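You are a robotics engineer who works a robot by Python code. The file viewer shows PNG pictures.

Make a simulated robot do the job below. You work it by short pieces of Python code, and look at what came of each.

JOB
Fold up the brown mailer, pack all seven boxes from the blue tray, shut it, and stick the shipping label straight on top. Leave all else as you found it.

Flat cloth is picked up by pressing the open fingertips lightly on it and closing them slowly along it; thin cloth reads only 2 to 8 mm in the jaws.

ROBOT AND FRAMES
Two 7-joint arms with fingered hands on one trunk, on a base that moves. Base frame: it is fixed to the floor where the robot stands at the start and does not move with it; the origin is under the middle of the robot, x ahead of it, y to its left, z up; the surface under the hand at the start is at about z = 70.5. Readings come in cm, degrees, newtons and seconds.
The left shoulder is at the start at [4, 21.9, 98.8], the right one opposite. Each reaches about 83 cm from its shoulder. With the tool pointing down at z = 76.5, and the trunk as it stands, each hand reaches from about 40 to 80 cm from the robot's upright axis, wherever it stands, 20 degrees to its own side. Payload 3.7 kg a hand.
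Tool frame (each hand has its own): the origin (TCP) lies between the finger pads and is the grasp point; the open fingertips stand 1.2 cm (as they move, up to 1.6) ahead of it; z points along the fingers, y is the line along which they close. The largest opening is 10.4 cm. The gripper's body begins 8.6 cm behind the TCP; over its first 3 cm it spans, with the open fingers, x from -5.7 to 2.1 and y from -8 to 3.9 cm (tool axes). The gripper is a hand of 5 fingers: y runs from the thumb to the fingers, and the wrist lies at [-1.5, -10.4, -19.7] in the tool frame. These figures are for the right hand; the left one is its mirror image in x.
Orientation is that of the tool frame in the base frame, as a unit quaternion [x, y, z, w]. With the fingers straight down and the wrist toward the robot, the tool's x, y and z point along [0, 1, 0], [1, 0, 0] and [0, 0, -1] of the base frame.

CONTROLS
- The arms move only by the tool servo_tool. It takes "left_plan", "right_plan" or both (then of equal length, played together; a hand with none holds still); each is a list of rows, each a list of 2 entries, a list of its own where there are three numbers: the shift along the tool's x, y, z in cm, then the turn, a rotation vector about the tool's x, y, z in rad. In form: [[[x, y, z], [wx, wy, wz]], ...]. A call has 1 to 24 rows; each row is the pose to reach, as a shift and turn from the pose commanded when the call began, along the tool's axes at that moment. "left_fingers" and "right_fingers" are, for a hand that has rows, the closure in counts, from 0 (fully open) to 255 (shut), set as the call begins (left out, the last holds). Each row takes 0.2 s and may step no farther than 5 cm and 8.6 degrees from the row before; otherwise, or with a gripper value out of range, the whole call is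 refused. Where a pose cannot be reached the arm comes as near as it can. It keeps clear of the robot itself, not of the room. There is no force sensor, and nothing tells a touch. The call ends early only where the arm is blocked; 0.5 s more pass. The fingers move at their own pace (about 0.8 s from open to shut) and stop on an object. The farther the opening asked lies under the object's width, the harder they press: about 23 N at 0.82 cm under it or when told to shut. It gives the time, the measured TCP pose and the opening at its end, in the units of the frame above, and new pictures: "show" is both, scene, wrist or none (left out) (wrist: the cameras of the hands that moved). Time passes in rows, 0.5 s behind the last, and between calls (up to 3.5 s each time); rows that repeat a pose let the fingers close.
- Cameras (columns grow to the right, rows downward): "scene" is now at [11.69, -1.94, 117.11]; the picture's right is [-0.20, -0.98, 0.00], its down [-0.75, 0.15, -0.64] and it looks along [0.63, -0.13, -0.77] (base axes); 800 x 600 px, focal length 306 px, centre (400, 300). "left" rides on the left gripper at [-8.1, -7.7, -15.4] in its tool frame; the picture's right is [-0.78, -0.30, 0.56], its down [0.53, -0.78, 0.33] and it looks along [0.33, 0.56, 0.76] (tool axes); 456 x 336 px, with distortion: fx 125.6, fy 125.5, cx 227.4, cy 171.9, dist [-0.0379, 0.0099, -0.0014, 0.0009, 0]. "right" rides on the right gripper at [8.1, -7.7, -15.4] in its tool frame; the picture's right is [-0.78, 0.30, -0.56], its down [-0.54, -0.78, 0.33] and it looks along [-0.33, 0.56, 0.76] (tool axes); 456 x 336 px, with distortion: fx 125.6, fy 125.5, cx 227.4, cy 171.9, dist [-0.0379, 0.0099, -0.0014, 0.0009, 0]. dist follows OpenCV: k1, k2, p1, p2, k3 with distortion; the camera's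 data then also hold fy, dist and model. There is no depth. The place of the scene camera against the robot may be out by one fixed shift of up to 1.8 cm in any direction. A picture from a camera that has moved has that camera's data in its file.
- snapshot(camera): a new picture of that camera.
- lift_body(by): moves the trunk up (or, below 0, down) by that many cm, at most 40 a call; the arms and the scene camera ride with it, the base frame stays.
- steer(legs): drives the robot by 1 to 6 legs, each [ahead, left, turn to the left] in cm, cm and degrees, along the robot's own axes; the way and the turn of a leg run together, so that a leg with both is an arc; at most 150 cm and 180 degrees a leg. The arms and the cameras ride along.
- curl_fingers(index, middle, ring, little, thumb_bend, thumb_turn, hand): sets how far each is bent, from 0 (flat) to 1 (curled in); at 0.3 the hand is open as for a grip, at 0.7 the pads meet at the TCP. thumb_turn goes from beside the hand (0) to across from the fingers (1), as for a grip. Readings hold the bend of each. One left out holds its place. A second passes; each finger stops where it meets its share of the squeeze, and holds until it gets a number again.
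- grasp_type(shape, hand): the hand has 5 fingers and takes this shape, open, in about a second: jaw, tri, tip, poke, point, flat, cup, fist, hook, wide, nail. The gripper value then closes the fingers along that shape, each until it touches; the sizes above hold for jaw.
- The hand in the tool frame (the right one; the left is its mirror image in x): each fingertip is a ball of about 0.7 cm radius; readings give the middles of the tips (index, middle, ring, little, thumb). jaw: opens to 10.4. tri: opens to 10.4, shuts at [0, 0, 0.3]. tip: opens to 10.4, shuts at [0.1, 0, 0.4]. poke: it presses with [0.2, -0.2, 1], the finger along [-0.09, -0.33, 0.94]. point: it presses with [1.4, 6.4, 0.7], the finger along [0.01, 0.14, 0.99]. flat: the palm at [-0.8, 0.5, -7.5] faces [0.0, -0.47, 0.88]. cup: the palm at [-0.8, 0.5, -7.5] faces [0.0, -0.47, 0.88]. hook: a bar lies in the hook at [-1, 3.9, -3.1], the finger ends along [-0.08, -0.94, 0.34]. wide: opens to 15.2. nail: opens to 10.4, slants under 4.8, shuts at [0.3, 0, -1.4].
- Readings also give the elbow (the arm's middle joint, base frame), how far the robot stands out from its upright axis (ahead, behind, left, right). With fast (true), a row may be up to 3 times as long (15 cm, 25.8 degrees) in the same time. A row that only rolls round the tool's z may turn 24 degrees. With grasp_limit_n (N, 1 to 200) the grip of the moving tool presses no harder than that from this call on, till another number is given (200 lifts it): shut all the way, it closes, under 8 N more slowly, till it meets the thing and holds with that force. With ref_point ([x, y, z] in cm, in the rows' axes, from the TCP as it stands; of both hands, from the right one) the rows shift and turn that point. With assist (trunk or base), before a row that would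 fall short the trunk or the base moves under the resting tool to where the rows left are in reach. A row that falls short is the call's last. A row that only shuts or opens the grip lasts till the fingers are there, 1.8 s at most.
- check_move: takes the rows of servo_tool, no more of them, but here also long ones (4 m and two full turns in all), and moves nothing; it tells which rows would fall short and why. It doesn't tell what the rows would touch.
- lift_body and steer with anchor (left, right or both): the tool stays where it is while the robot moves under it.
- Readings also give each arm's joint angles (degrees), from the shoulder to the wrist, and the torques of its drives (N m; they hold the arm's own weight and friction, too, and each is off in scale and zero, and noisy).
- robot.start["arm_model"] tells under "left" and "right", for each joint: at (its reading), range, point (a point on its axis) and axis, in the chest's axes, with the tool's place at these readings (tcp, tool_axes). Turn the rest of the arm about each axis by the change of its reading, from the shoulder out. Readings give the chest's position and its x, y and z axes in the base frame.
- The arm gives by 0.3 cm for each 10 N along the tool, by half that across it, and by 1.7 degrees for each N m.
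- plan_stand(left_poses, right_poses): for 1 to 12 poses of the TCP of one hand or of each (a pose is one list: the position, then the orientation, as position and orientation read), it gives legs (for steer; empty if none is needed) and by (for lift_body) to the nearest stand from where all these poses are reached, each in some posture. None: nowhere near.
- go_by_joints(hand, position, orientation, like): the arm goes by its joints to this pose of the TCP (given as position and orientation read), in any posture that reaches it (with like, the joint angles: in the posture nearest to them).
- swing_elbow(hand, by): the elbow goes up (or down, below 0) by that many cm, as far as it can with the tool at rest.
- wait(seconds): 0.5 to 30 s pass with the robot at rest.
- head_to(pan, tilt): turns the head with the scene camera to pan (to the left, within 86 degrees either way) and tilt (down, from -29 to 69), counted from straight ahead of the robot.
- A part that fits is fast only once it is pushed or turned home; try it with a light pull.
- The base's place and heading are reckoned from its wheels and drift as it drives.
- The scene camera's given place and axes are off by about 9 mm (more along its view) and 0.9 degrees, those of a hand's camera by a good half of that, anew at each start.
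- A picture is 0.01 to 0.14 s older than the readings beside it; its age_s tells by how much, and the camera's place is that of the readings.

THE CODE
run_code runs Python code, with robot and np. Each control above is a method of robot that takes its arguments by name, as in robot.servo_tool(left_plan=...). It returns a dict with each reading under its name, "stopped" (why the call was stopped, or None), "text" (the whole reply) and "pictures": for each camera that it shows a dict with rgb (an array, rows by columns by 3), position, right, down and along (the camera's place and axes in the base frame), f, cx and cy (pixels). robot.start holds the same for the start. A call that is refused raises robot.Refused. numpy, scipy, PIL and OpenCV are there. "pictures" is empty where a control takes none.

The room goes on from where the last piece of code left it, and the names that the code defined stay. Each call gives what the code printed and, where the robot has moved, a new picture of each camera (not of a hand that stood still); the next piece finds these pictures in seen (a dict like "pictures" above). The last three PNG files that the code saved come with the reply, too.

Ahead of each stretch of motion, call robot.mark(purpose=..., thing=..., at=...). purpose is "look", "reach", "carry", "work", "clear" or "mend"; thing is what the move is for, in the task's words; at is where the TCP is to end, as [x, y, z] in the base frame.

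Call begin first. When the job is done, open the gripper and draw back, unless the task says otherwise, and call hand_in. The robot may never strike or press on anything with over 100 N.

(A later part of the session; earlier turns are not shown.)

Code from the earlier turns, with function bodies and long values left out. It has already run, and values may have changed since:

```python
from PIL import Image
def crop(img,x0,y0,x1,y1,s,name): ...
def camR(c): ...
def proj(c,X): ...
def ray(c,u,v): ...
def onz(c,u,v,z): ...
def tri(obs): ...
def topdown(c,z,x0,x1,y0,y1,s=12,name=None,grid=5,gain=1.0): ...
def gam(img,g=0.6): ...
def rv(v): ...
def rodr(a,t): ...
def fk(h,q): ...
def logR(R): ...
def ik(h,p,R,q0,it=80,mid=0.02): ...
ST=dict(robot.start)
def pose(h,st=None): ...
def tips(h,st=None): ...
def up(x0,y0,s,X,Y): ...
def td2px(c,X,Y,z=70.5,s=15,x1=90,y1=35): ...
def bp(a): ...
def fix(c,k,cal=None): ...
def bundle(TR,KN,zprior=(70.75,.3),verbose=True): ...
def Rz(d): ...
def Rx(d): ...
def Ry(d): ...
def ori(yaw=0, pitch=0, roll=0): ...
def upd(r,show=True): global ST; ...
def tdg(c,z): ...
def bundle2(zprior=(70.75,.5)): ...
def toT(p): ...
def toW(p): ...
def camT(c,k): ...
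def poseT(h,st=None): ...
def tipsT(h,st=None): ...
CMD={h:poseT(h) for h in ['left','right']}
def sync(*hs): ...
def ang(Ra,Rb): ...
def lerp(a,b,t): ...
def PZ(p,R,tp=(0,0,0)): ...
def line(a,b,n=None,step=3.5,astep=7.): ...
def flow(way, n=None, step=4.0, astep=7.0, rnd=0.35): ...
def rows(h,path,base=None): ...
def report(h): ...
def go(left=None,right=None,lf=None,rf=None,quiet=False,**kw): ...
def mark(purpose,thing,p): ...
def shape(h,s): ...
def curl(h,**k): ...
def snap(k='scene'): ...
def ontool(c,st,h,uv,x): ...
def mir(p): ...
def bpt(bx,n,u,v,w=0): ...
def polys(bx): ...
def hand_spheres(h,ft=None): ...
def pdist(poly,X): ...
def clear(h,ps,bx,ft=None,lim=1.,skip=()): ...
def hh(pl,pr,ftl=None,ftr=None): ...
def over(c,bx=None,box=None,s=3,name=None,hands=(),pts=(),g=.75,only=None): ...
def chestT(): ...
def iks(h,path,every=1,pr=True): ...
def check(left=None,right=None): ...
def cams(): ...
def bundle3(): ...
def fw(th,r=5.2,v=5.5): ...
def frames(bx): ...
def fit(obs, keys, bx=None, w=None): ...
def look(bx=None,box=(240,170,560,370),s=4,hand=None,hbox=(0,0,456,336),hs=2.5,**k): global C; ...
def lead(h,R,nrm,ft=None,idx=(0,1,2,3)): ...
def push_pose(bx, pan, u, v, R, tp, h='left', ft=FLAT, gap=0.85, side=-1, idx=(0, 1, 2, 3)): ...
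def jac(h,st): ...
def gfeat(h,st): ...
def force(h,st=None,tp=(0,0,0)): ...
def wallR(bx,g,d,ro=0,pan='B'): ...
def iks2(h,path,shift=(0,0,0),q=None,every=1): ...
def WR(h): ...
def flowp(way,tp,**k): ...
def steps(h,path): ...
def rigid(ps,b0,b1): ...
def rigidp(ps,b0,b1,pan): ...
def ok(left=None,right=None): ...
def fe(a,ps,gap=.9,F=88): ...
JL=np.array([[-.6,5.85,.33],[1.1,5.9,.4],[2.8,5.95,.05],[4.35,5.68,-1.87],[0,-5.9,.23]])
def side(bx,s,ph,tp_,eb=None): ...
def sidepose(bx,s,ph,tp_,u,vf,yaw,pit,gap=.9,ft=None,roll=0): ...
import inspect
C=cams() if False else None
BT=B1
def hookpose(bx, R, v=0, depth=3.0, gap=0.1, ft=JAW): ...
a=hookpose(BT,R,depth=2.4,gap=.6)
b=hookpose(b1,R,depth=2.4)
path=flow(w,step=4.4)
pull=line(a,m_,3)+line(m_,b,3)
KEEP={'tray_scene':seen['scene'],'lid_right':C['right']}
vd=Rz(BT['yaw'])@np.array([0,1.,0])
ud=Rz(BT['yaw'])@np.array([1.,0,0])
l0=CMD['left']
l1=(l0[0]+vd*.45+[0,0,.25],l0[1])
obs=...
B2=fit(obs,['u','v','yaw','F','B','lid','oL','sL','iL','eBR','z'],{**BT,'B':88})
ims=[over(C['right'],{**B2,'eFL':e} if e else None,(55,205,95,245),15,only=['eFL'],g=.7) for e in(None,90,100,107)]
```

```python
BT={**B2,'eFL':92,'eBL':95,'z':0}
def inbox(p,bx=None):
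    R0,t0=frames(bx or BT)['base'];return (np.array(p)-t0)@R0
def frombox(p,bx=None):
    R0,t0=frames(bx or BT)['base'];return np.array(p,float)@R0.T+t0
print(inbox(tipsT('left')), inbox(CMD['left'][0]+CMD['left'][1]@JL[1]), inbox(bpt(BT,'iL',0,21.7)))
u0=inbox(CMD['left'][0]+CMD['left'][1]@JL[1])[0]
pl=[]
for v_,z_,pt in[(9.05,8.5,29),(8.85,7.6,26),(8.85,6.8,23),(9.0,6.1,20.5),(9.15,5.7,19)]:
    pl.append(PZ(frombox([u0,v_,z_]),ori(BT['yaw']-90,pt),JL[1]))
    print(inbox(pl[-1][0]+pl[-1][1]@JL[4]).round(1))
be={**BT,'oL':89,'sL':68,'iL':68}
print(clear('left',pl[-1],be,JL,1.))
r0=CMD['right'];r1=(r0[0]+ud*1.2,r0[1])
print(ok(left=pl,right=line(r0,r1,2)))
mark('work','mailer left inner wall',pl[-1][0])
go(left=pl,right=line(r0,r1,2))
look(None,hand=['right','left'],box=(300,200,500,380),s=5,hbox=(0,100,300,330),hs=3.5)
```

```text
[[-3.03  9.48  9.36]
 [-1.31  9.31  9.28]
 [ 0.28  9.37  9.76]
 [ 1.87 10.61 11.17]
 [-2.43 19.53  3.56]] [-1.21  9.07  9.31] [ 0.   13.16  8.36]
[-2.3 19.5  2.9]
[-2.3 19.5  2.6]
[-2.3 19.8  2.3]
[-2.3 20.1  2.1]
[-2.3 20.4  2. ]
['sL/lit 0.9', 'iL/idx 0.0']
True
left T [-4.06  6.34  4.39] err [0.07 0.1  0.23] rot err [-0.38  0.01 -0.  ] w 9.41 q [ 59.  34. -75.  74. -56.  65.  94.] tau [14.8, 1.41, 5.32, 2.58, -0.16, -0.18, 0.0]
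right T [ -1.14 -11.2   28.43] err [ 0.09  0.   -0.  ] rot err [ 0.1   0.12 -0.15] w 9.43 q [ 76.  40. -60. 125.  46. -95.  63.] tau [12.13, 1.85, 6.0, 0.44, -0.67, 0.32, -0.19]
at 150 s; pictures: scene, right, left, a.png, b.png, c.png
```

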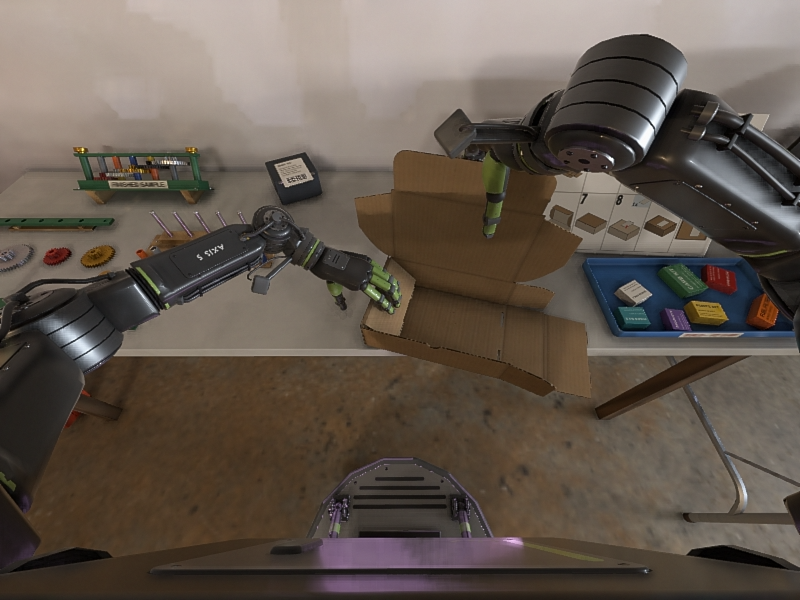

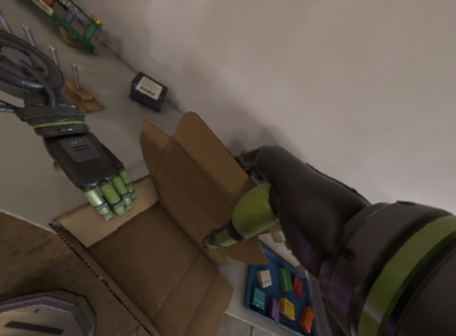

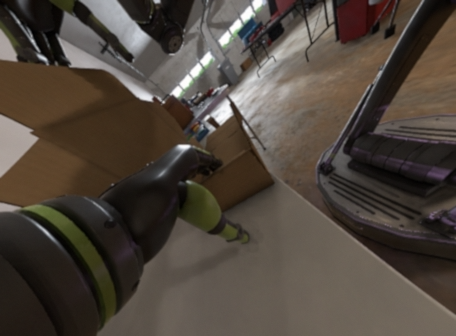

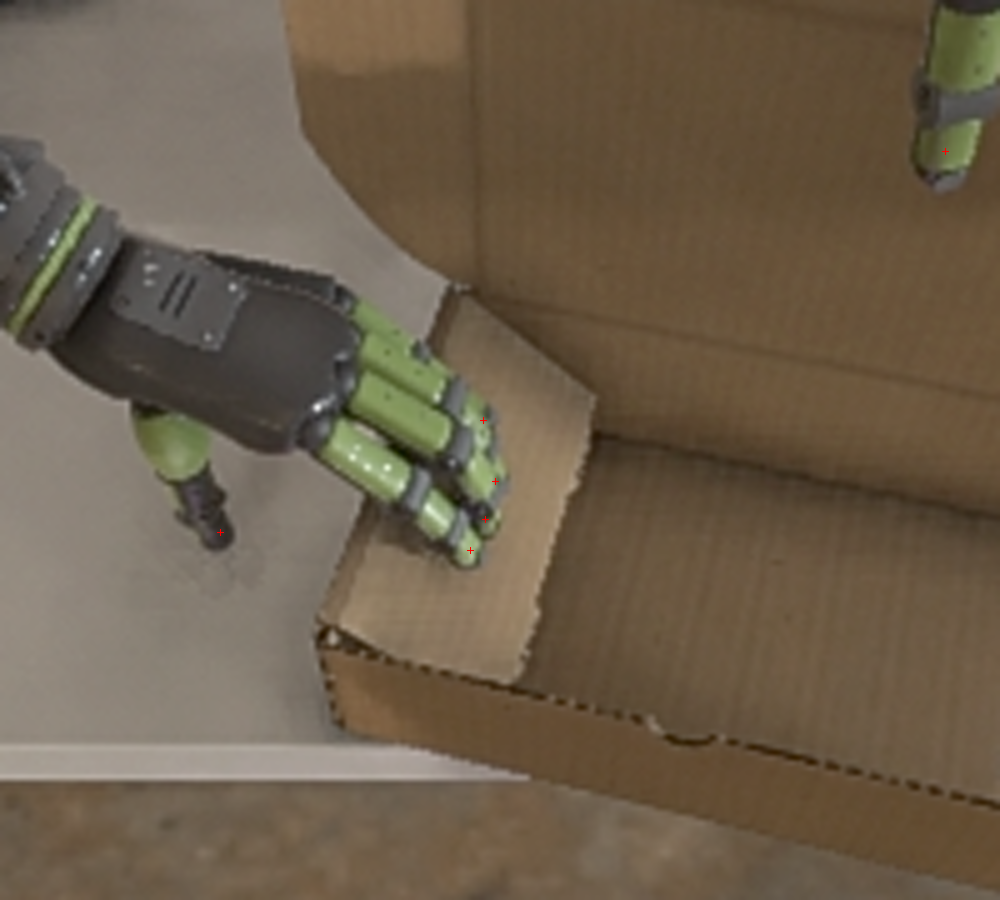

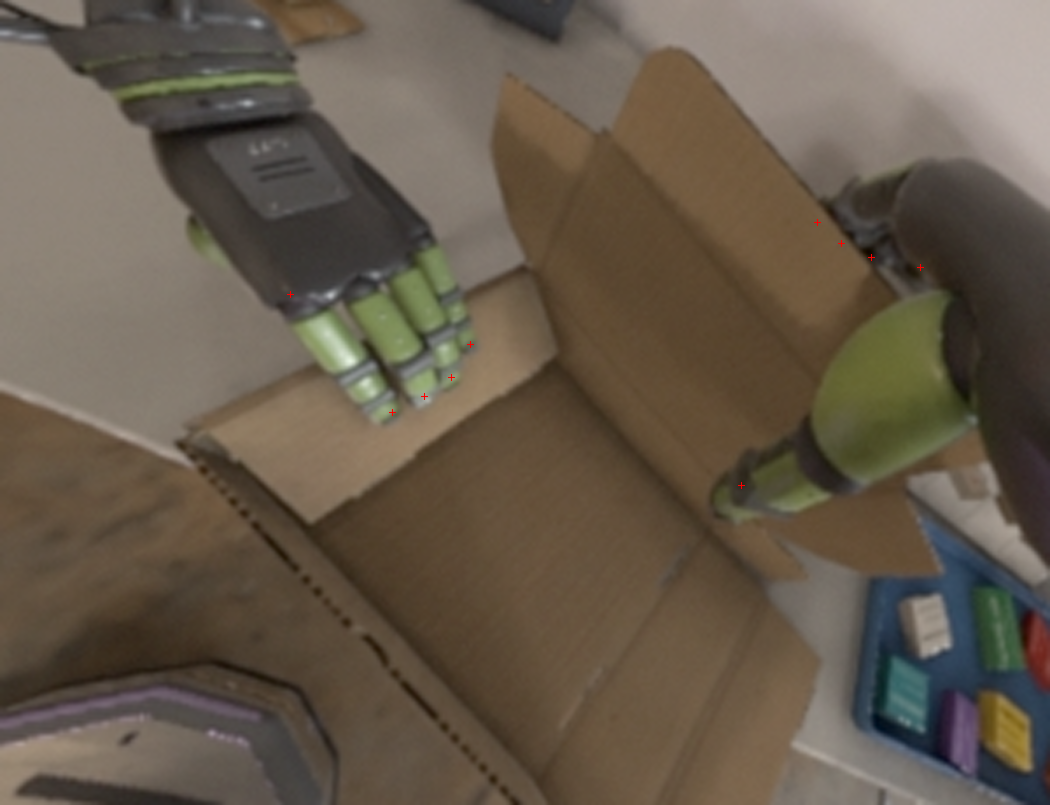

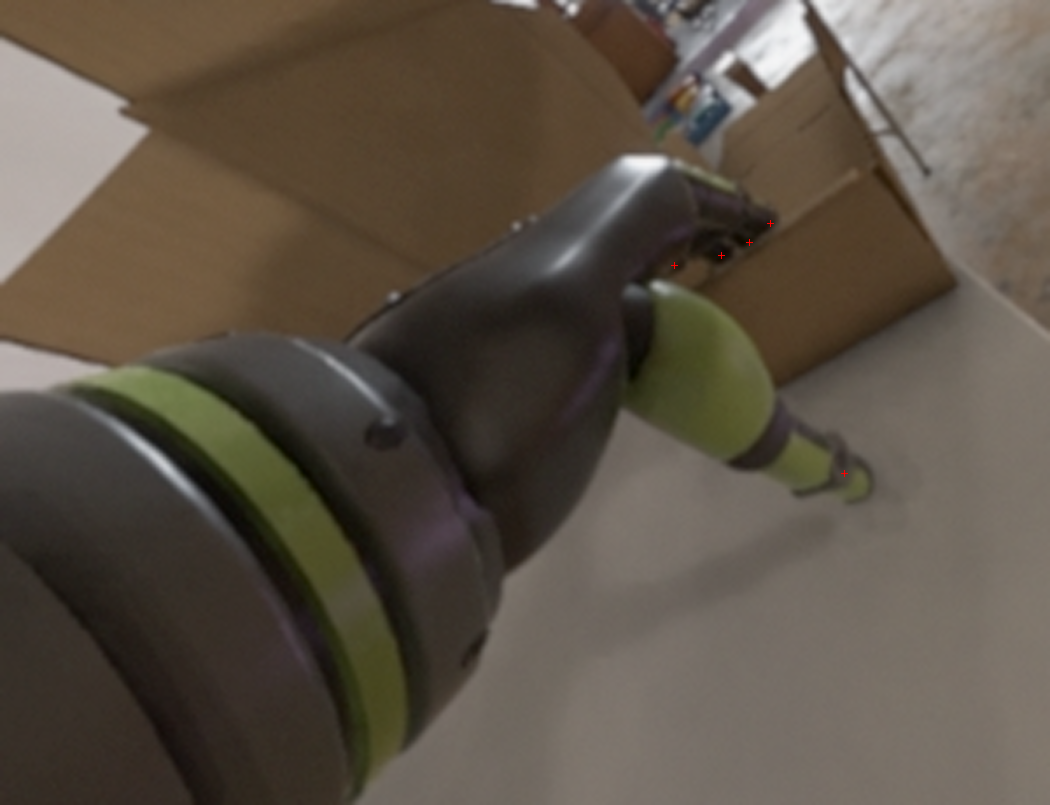

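```python
obs=[(C['scene'],(300,200,5),[('base',-8.6,13.0,338,727),('oL',-8.65,21.05,317,625),('iL',-8,29.25,518,683),('iL',8,29.25,597,400),('F',-16.35,12.9,325,640)]),
(C['scene'],(0,0,1),[('iR',8,-29.25,585,322),('iR',-8,-29.25,591,397),('wL',30.2,18.9,355,197),('wR',30.2,-18.9,582,238)]),
(C['right'],(0,100,3.5),[('iL',-8,29.25,311,524),('iL',8,29.25,559,356),('oL',-8.65,21.05,187,426),('F',-16.35,12.9,178,442),('wL',30.2,18.9,510,74)]),
(C['left'],(0,100,3.5),[('base',-8.65,13.3,958,286),('oL',-8.65,21.05,877,166)])]
BT=fit(obs,['u','v','yaw','F','B','oL','sL','iL'],{**BT,'sL':68,'iL':68,'lid':2})
print(inbox(tipsT('left')),inbox(CMD['left'][0]),inbox(bpt(BT,'iL',0,21.7)))
e=(frombox([-1.9,13.1,3.5]),ori(BT['yaw']-90,13))
pl=line(CMD['left'],e,3)+[e]
mark('work','mailer left inner wall',e[0])
r=go(left=pl,lf=255)
print(r['text'][:700])
print(inbox(tipsT('left')))
look(None,hand=['right','left'],box=(300,200,500,380),s=5,hbox=(0,100,300,330),hs=3.5)
```

```text
{'u': -5.68, 'v': -8.52, 'yaw': -14.81, 'F': 86.61, 'B': 89.56, 'oL': 89.63, 'sL': 77.95, 'iL': 49.1} rms 1.42 max 6.3
[[-2.84  9.22  6.18]
 [-1.15  9.09  5.95]
 [ 0.47  9.08  6.37]
 [ 2.06 10.02  8.  ]
 [-2.22 20.29  2.32]] [-2.27 14.67  4.16] [ 0.   12.62  7.99]
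left T [-4.03  4.83  3.53] err [0.14 0.2  0.03] rot err [-0.26 -0.09  0.03] w 7.53 q [ 62.  32. -79.  76. -62.  62. 101.] tau [14.8, 1.2, 6.49, 3.22, 0.49, -0.08, 0.01]
time: 151.5
left_position: [40.1, -10.41, 74.23]
left_orientation: [0.991, -0.063, -0.006, 0.115]
left_gripper_width: 7.53
left_shape: jaw
left_bend: [0.33, 0.34, 0.38, 0.3, 0.5, 0.99]
left_fingertips: [[-0.59, 5.51, 0.4], [1.07, 5.38, 0.49], [2.74, 4.94, -0.12], [4.3, 5.69, -1.82], [-0.09, -3.53, 0.3]]
left_joint angles: [61.9, 32.3, -78.9, 76.5, -62.3, 61.7, 101.2]
left_joint torques: [14.8, 1.2, 6.49, 3.22, 0.49, -0.08, 0.01]
left_elbow: [18.69, 19.32, 97.15]
right_position: [45.06, -25.95, 99.13]
right_orientation: [0.603, 0.791, 0.083, 0.062]
right_gripper_width: 9.43
right_shape: jaw
right_bend: [0.31, 0.3, 0.3, 0.31, 0.35, 0.97]
right_fingertips: [[0.61, 5.88, 0.2], [-1.12, 5.92, 0.41
[[-2.41  7.88  4.4 ]
 [-0.75  7.98  4.29]
 [ 0.92  8.55  4.78]
 [ 2.48  8.21  6.61]
 [-1.91 16.7   2.43]]
at 153 s; pictures: scene, left, a.png, b.png, c.png
```

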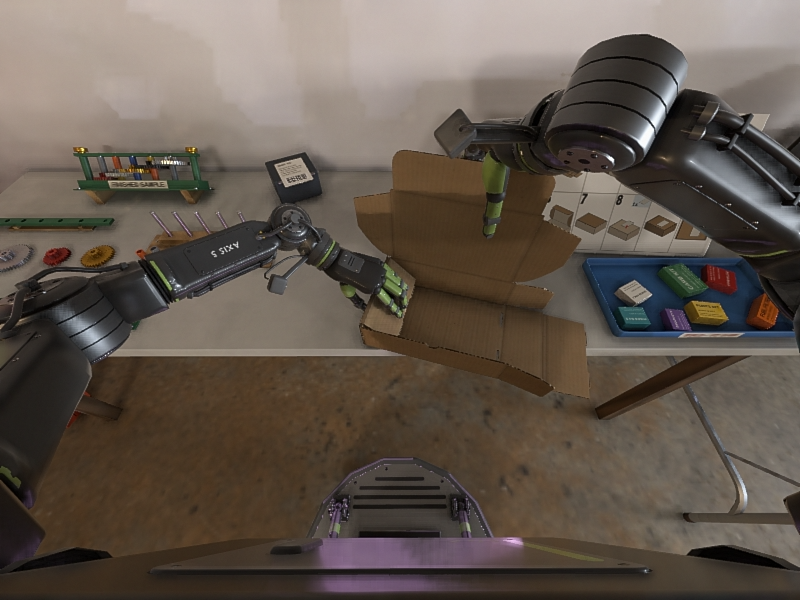

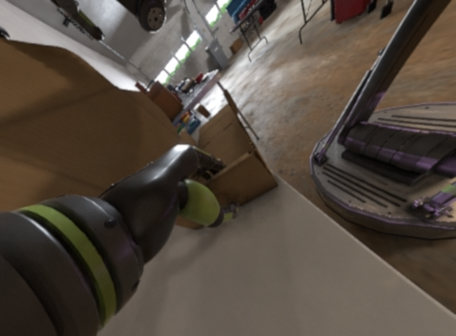

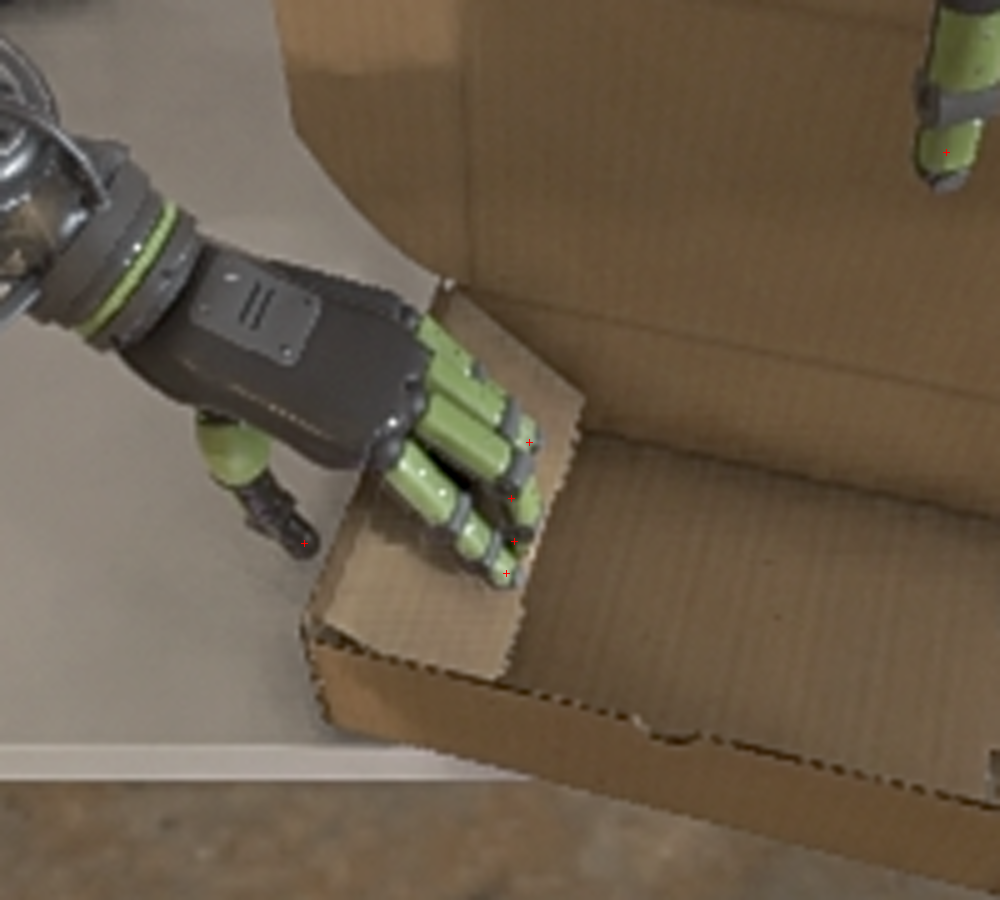

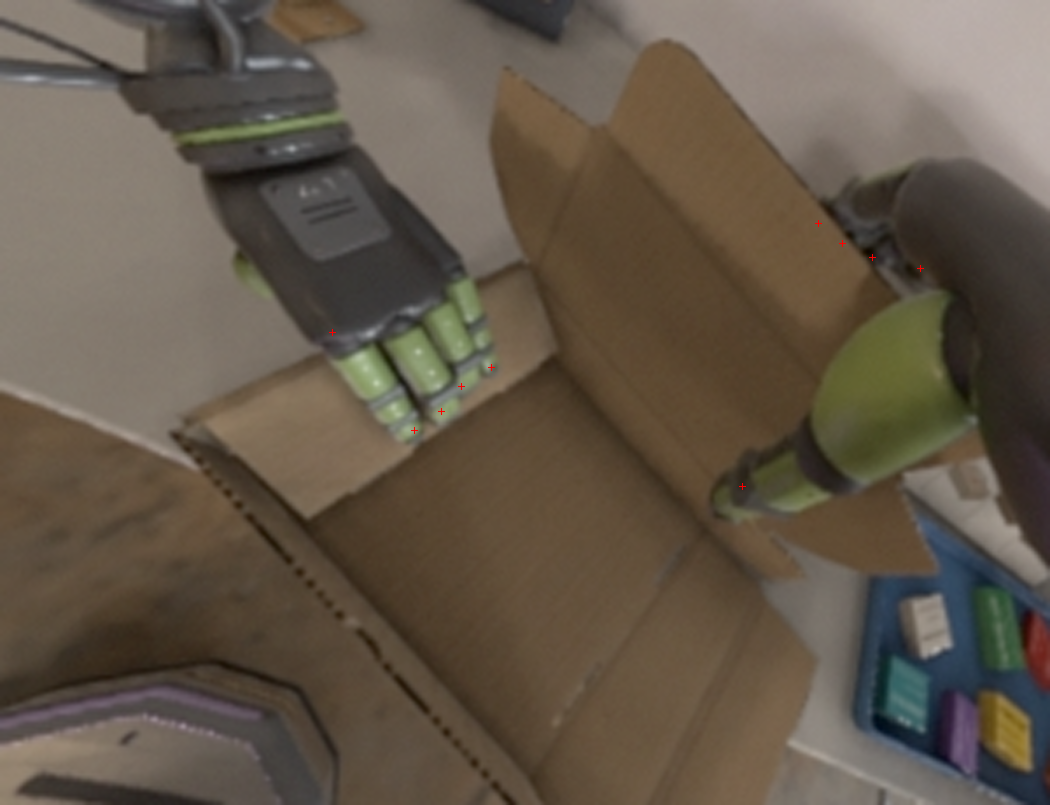

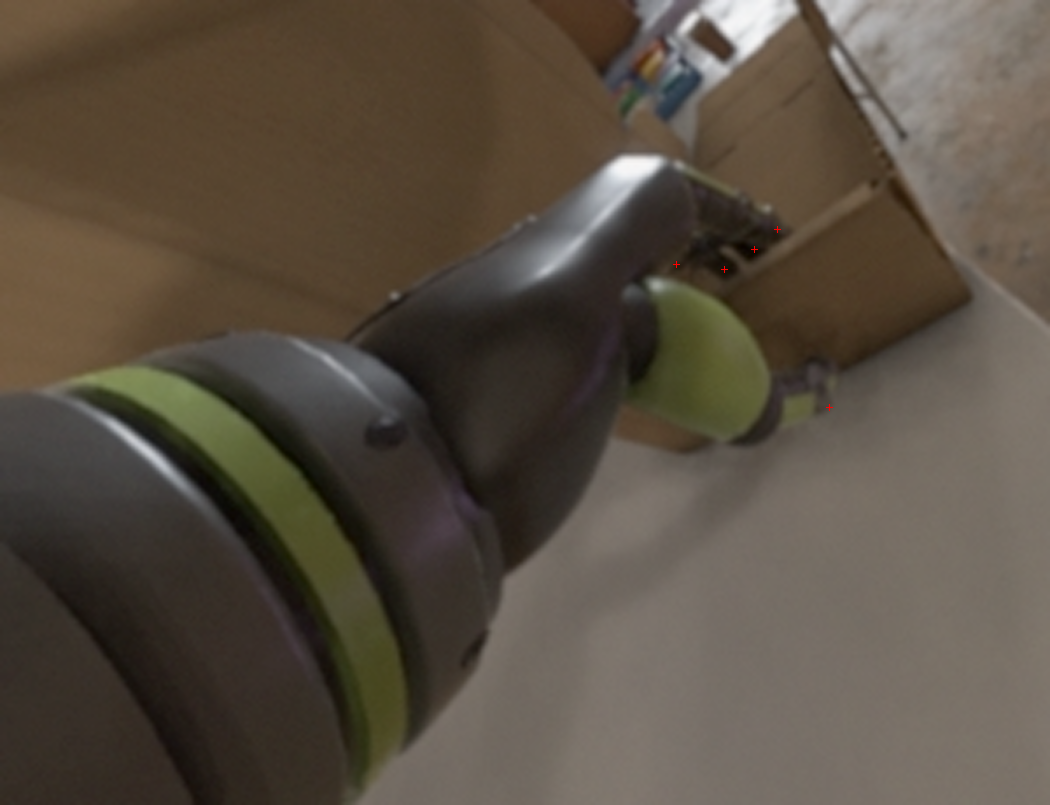

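```python
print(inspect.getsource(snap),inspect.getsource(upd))
r=robot.snapshot(camera='left');print(r['text'][:900])
look(None,hand=['right','left'],box=(300,200,500,380),s=5,hbox=(0,100,300,330),hs=3.5)
```

```text
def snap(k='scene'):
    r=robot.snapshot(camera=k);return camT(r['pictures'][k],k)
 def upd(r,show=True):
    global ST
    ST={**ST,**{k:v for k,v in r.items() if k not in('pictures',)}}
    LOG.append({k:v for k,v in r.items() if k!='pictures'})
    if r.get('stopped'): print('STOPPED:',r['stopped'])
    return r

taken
at 157 s; pictures: a.png, b.png, c.png
```

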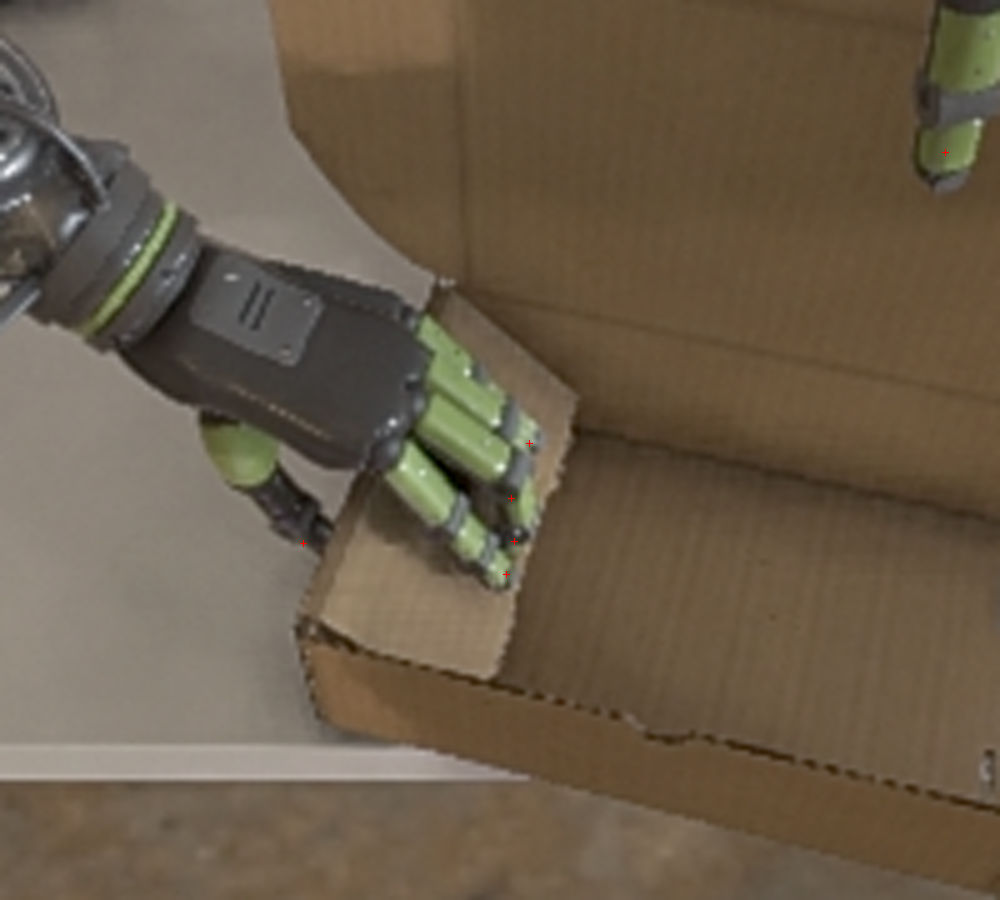

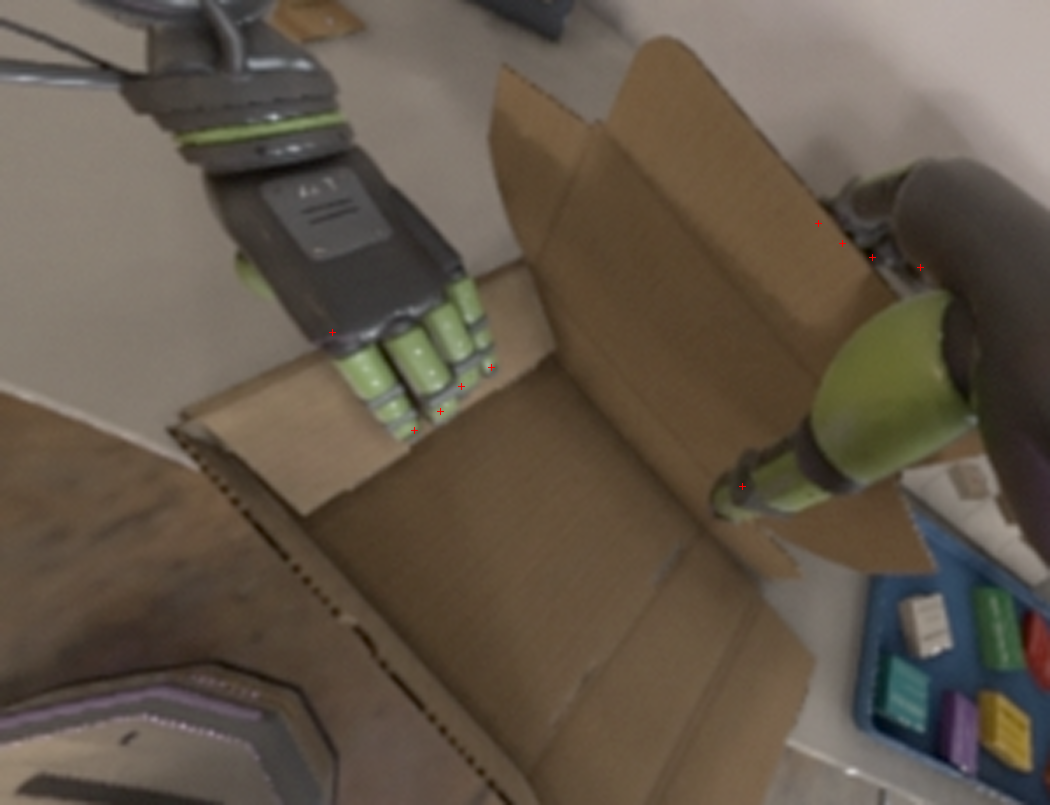

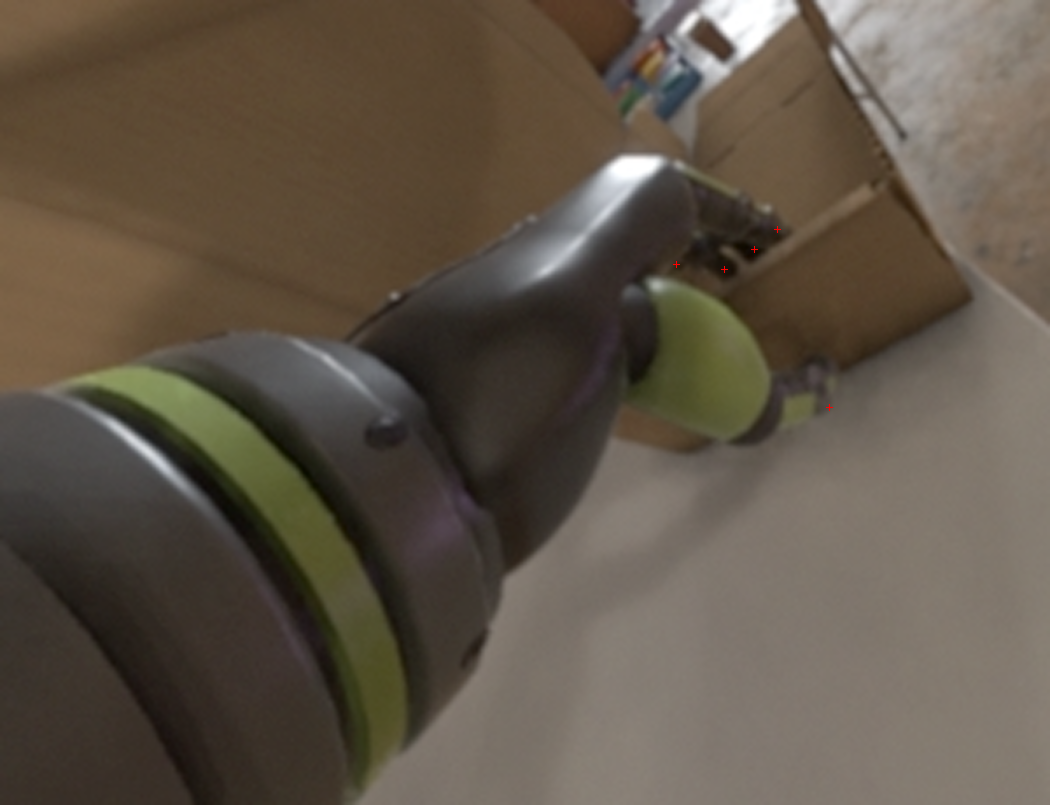

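```python
r=upd(robot.wait(seconds=.5))
print(ST['left_bend'],ST['left_fingertips'],ST['left_gripper_width']);report('left');print(force('left'))
obs=[(C['scene'],(300,200,5),[('base',-8.6,13.0,324,720),('oL',-8.65,21.05,298,626),('iL',-8,29.25,494,678),('iL',8,29.25,578,400),('F',-16.35,12.9,304,638)]),
(C['right'],(0,100,3.5),[('iL',-8,29.25,301,516),('iL',8,29.25,554,353),('oL',-8.65,21.05,178,416),('F',-16.35,12.9,168,431),('wL',30.2,18.9,506,66),('iR',8,-29.25,791,742)]),
(C['left'],(0,100,3.5),[('base',-8.65,13.3,972,297),('oL',-8.65,21.05,893,177),('base',8.7,13.3,684,452)])]
BT=fit(obs,['u','v','yaw','F','B','oL','sL','iL'],BT)
print(inbox(tipsT('left')))
over(C['scene'],BT,(300,200,600,420),4,'a.png',hands=['left']);over(C['right'],BT,(20,150,200,280),6,'b.png',hands=['left']);
```

```text
[0.34, 0.36, 0.37, 0.3, 0.59, 1.0] [[-0.59, 5.17, 0.53], [1.12, 5.07, 0.39], [2.71, 4.99, 0.0], [4.3, 5.69, -1.82], [-0.18, -1.99, 0.17]] 6.58
left T [-4.04  4.83  3.51] err [0.13 0.19 0.01] rot err [-0.12  0.02  0.13] w 6.58 q [ 62.  32. -79.  76. -62.  62. 101.] tau [15.72, 0.97, 6.2, 3.15, 0.39, -0.02, -0.04]
[ 1.5   3.56 -4.  ]
{'u': -5.93, 'v': -7.93, 'yaw': -16.67, 'F': 86.67, 'B': 90.35, 'oL': 90.63, 'sL': 59.9, 'iL': 69.02} rms 3.79 max 19.7
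[[-2.26  7.59  4.17]
 [-0.55  7.78  4.28]
 [ 1.03  8.    4.64]
 [ 2.63  7.79  6.58]
 [-2.09 14.65  2.89]]
at 159 s; pictures: scene, a.png, b.png
```

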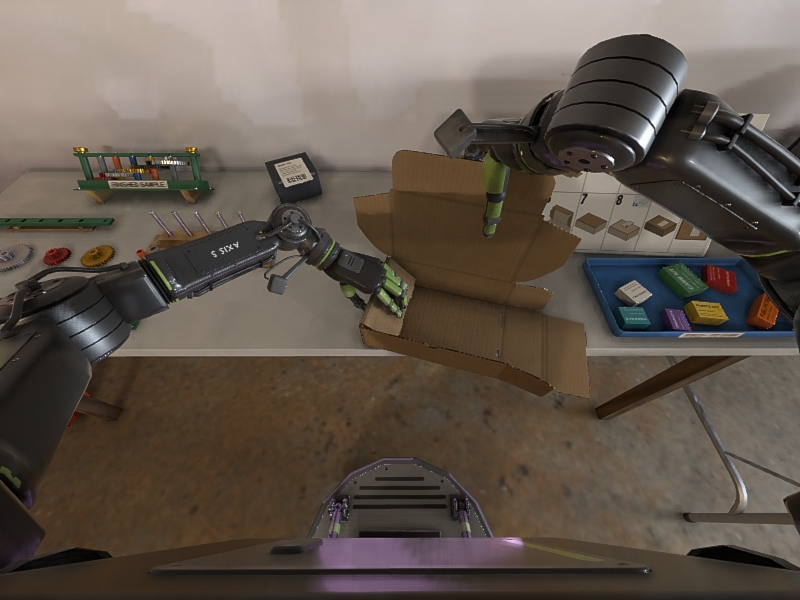

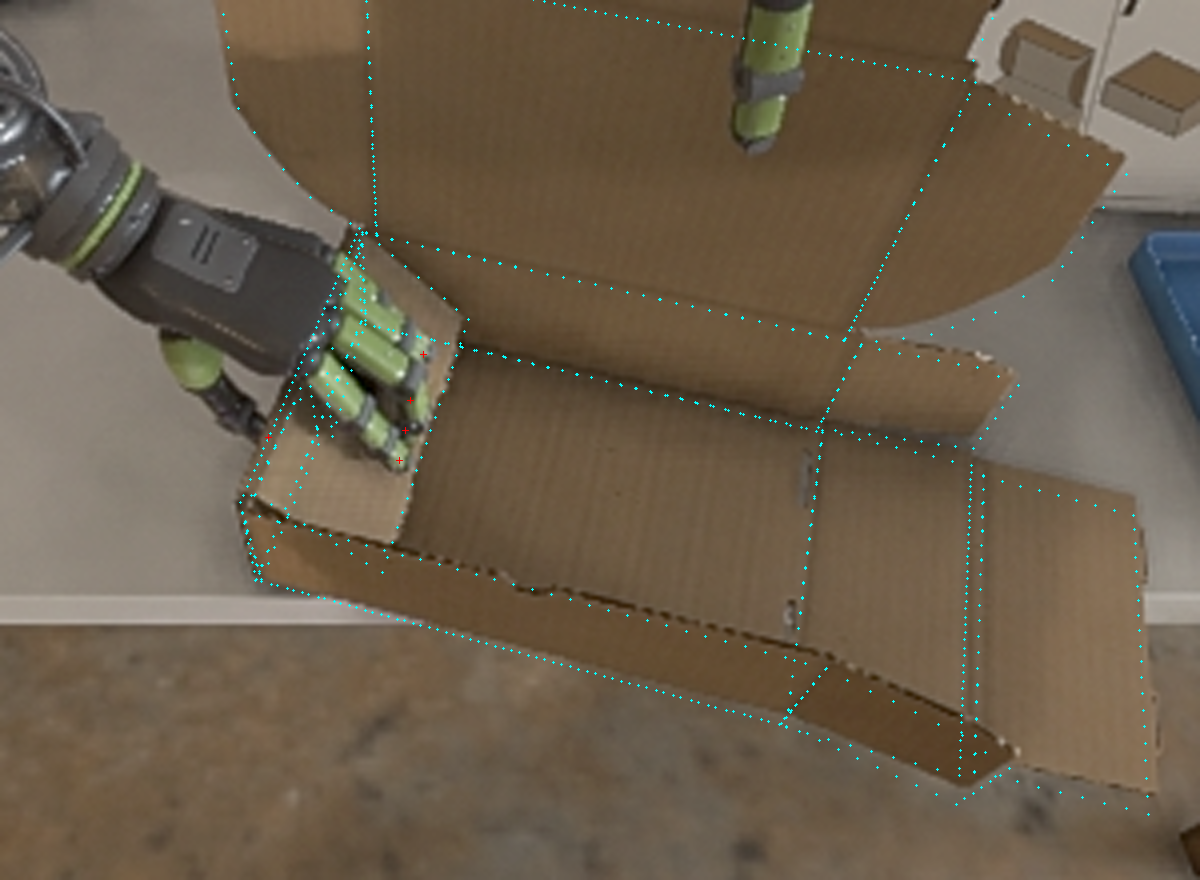

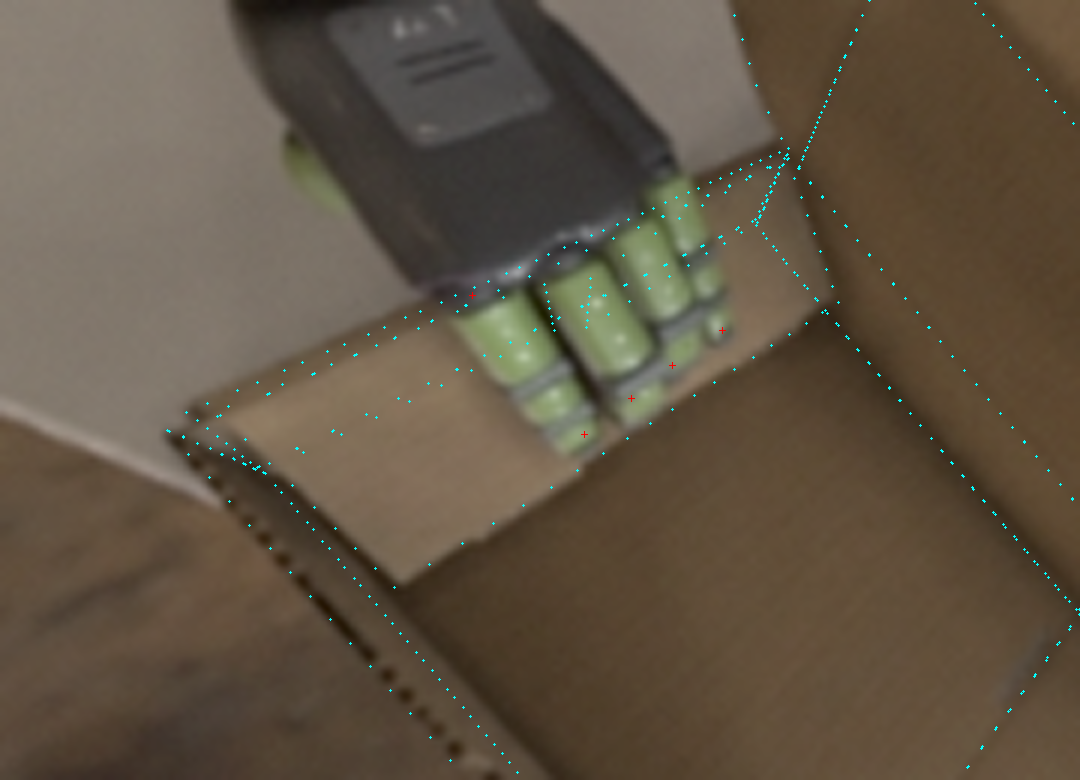

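```python
obs[1]=(obs[1][0],obs[1][1],obs[1][2][:-1])
obs.append((C['scene'],(300,200,4),[('iR',8,-29.25,1135,497),('iR',-8,-29.25,1157,793),('wR',30.2,-18.9,1125,156)]))
BT=fit(obs,['u','v','yaw','F','B','oL','sL','iL'],BT)
print(inbox(tipsT('left')))
mark('work','mailer left inner wall',CMD['left'][0])
curl('left',index=.78,middle=.78,ring=.78,little=.7)
report('left')
look(None,hand=['right','left'],box=(300,200,500,380),s=5,hbox=(0,100,300,330),hs=3.5)
```

```text
{'u': -5.65, 'v': -8.02, 'yaw': -15.34, 'F': 86.25, 'B': 89.69, 'oL': 89.18, 'sL': 77.28, 'iL': 52.76} rms 1.53 max 7.2
[[-2.38  7.65  4.17]
 [-0.67  7.8   4.28]
 [ 0.92  7.99  4.64]
 [ 2.51  7.74  6.58]
 [-2.05 14.71  2.89]]
left [0.32, 0.48, 0.57, 0.59, 0.58, 1.0] [[-0.65, 5.64, 0.4], [1.02, 3.49, 0.43], [3.37, 2.38, -0.04], [4.76, 2.0, -0.99], [-0.07, -2.22, 0.21]]
left T [-4.02  4.84  3.5 ] err [0.15 0.21 0.  ] rot err [-0.   -0.02  0.02] w 6.24 q [ 62.  32. -79.  76. -62.  62. 101.] tau [15.96, 0.6, 6.45, 3.0, 0.59, -0.15, 0.1]
at 162 s; pictures: scene, a.png, b.png, c.png
```

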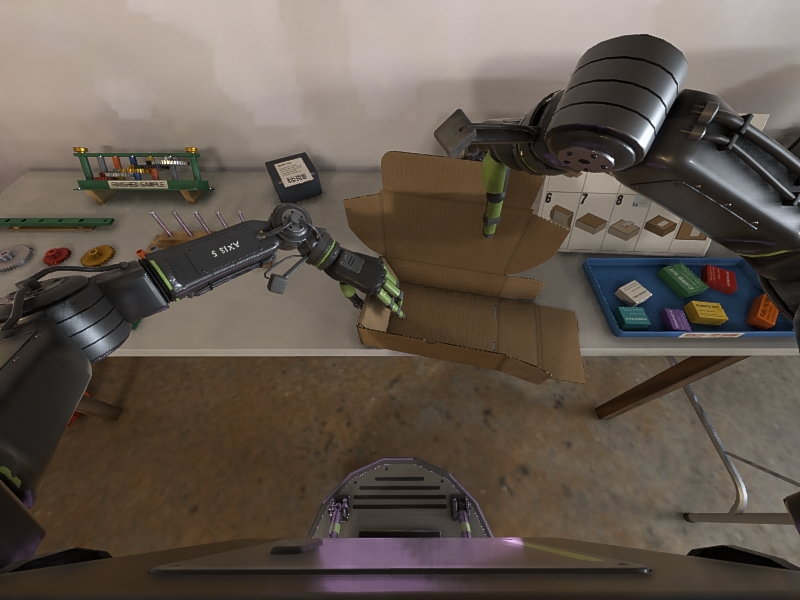

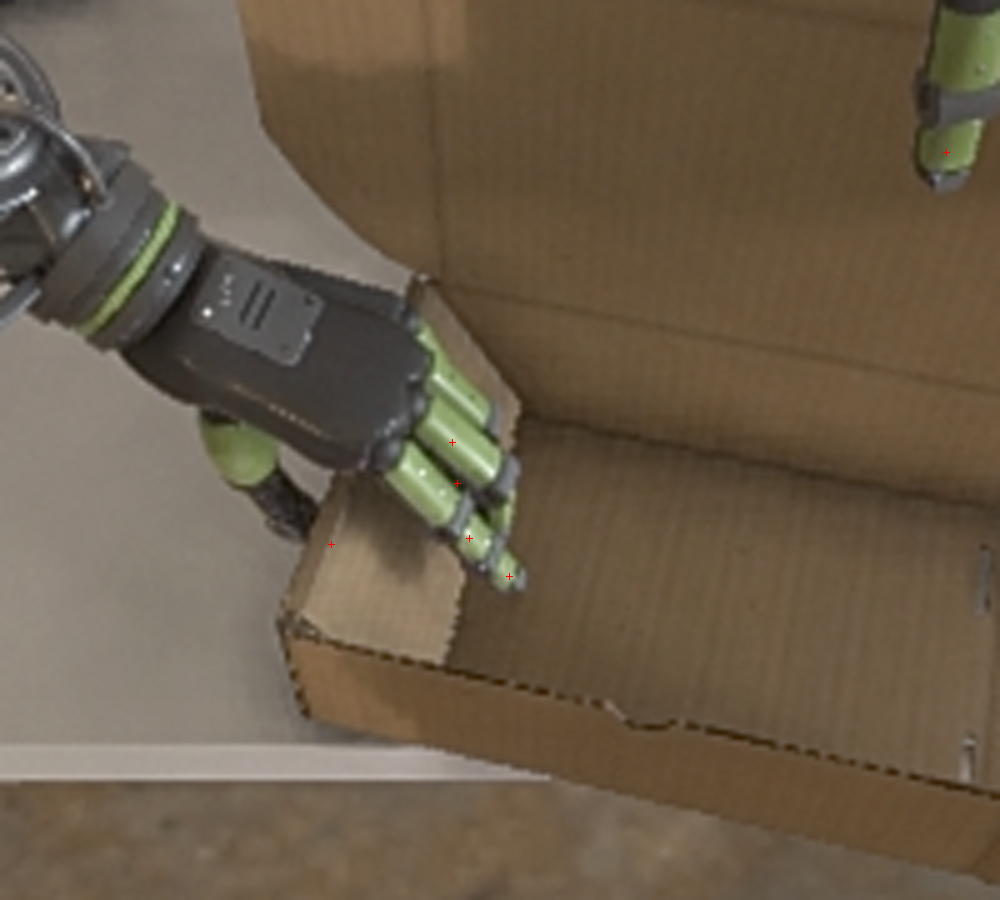

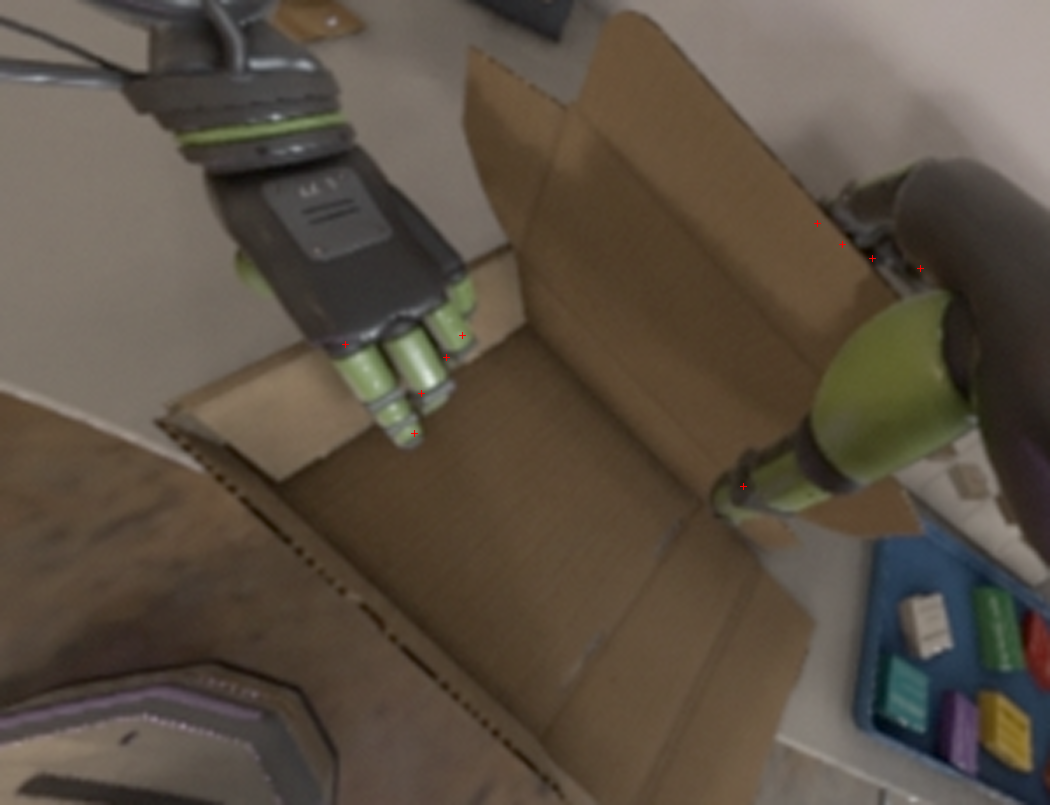

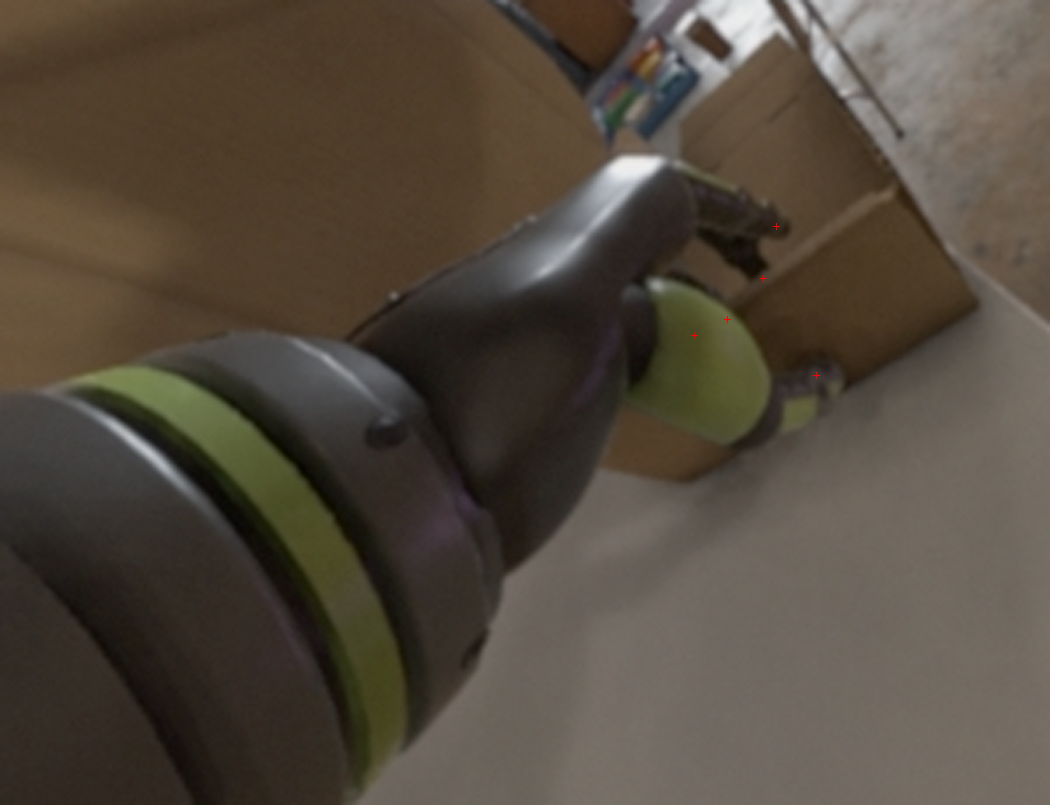

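```python
r=upd(robot.wait(seconds=.5))
print(ST['left_bend'],ST['left_fingertips'],ST['left_gripper_width']);report('left')
look(None,hand=['right','left'],box=(300,200,600,420),s=4,hbox=(0,100,300,330),hs=3.5)
```

```text
[0.32, 0.48, 0.63, 0.65, 0.58, 1.0] [[-0.65, 5.64, 0.4], [1.02, 3.49, 0.43], [3.2, 1.72, -0.14], [4.49, 1.26, -1.03], [-0.07, -2.22, 0.21]] 6.27
left T [-4.03  4.87  3.5 ] err [0.14 0.24 0.  ] rot err [ 0.11 -0.04  0.02] w 6.27 q [ 62.  32. -79.  76. -62.  62. 101.] tau [15.51, 0.54, 6.55, 3.12, 0.78, -0.26, 0.04]
at 167 s; pictures: scene, a.png, b.png, c.png
```

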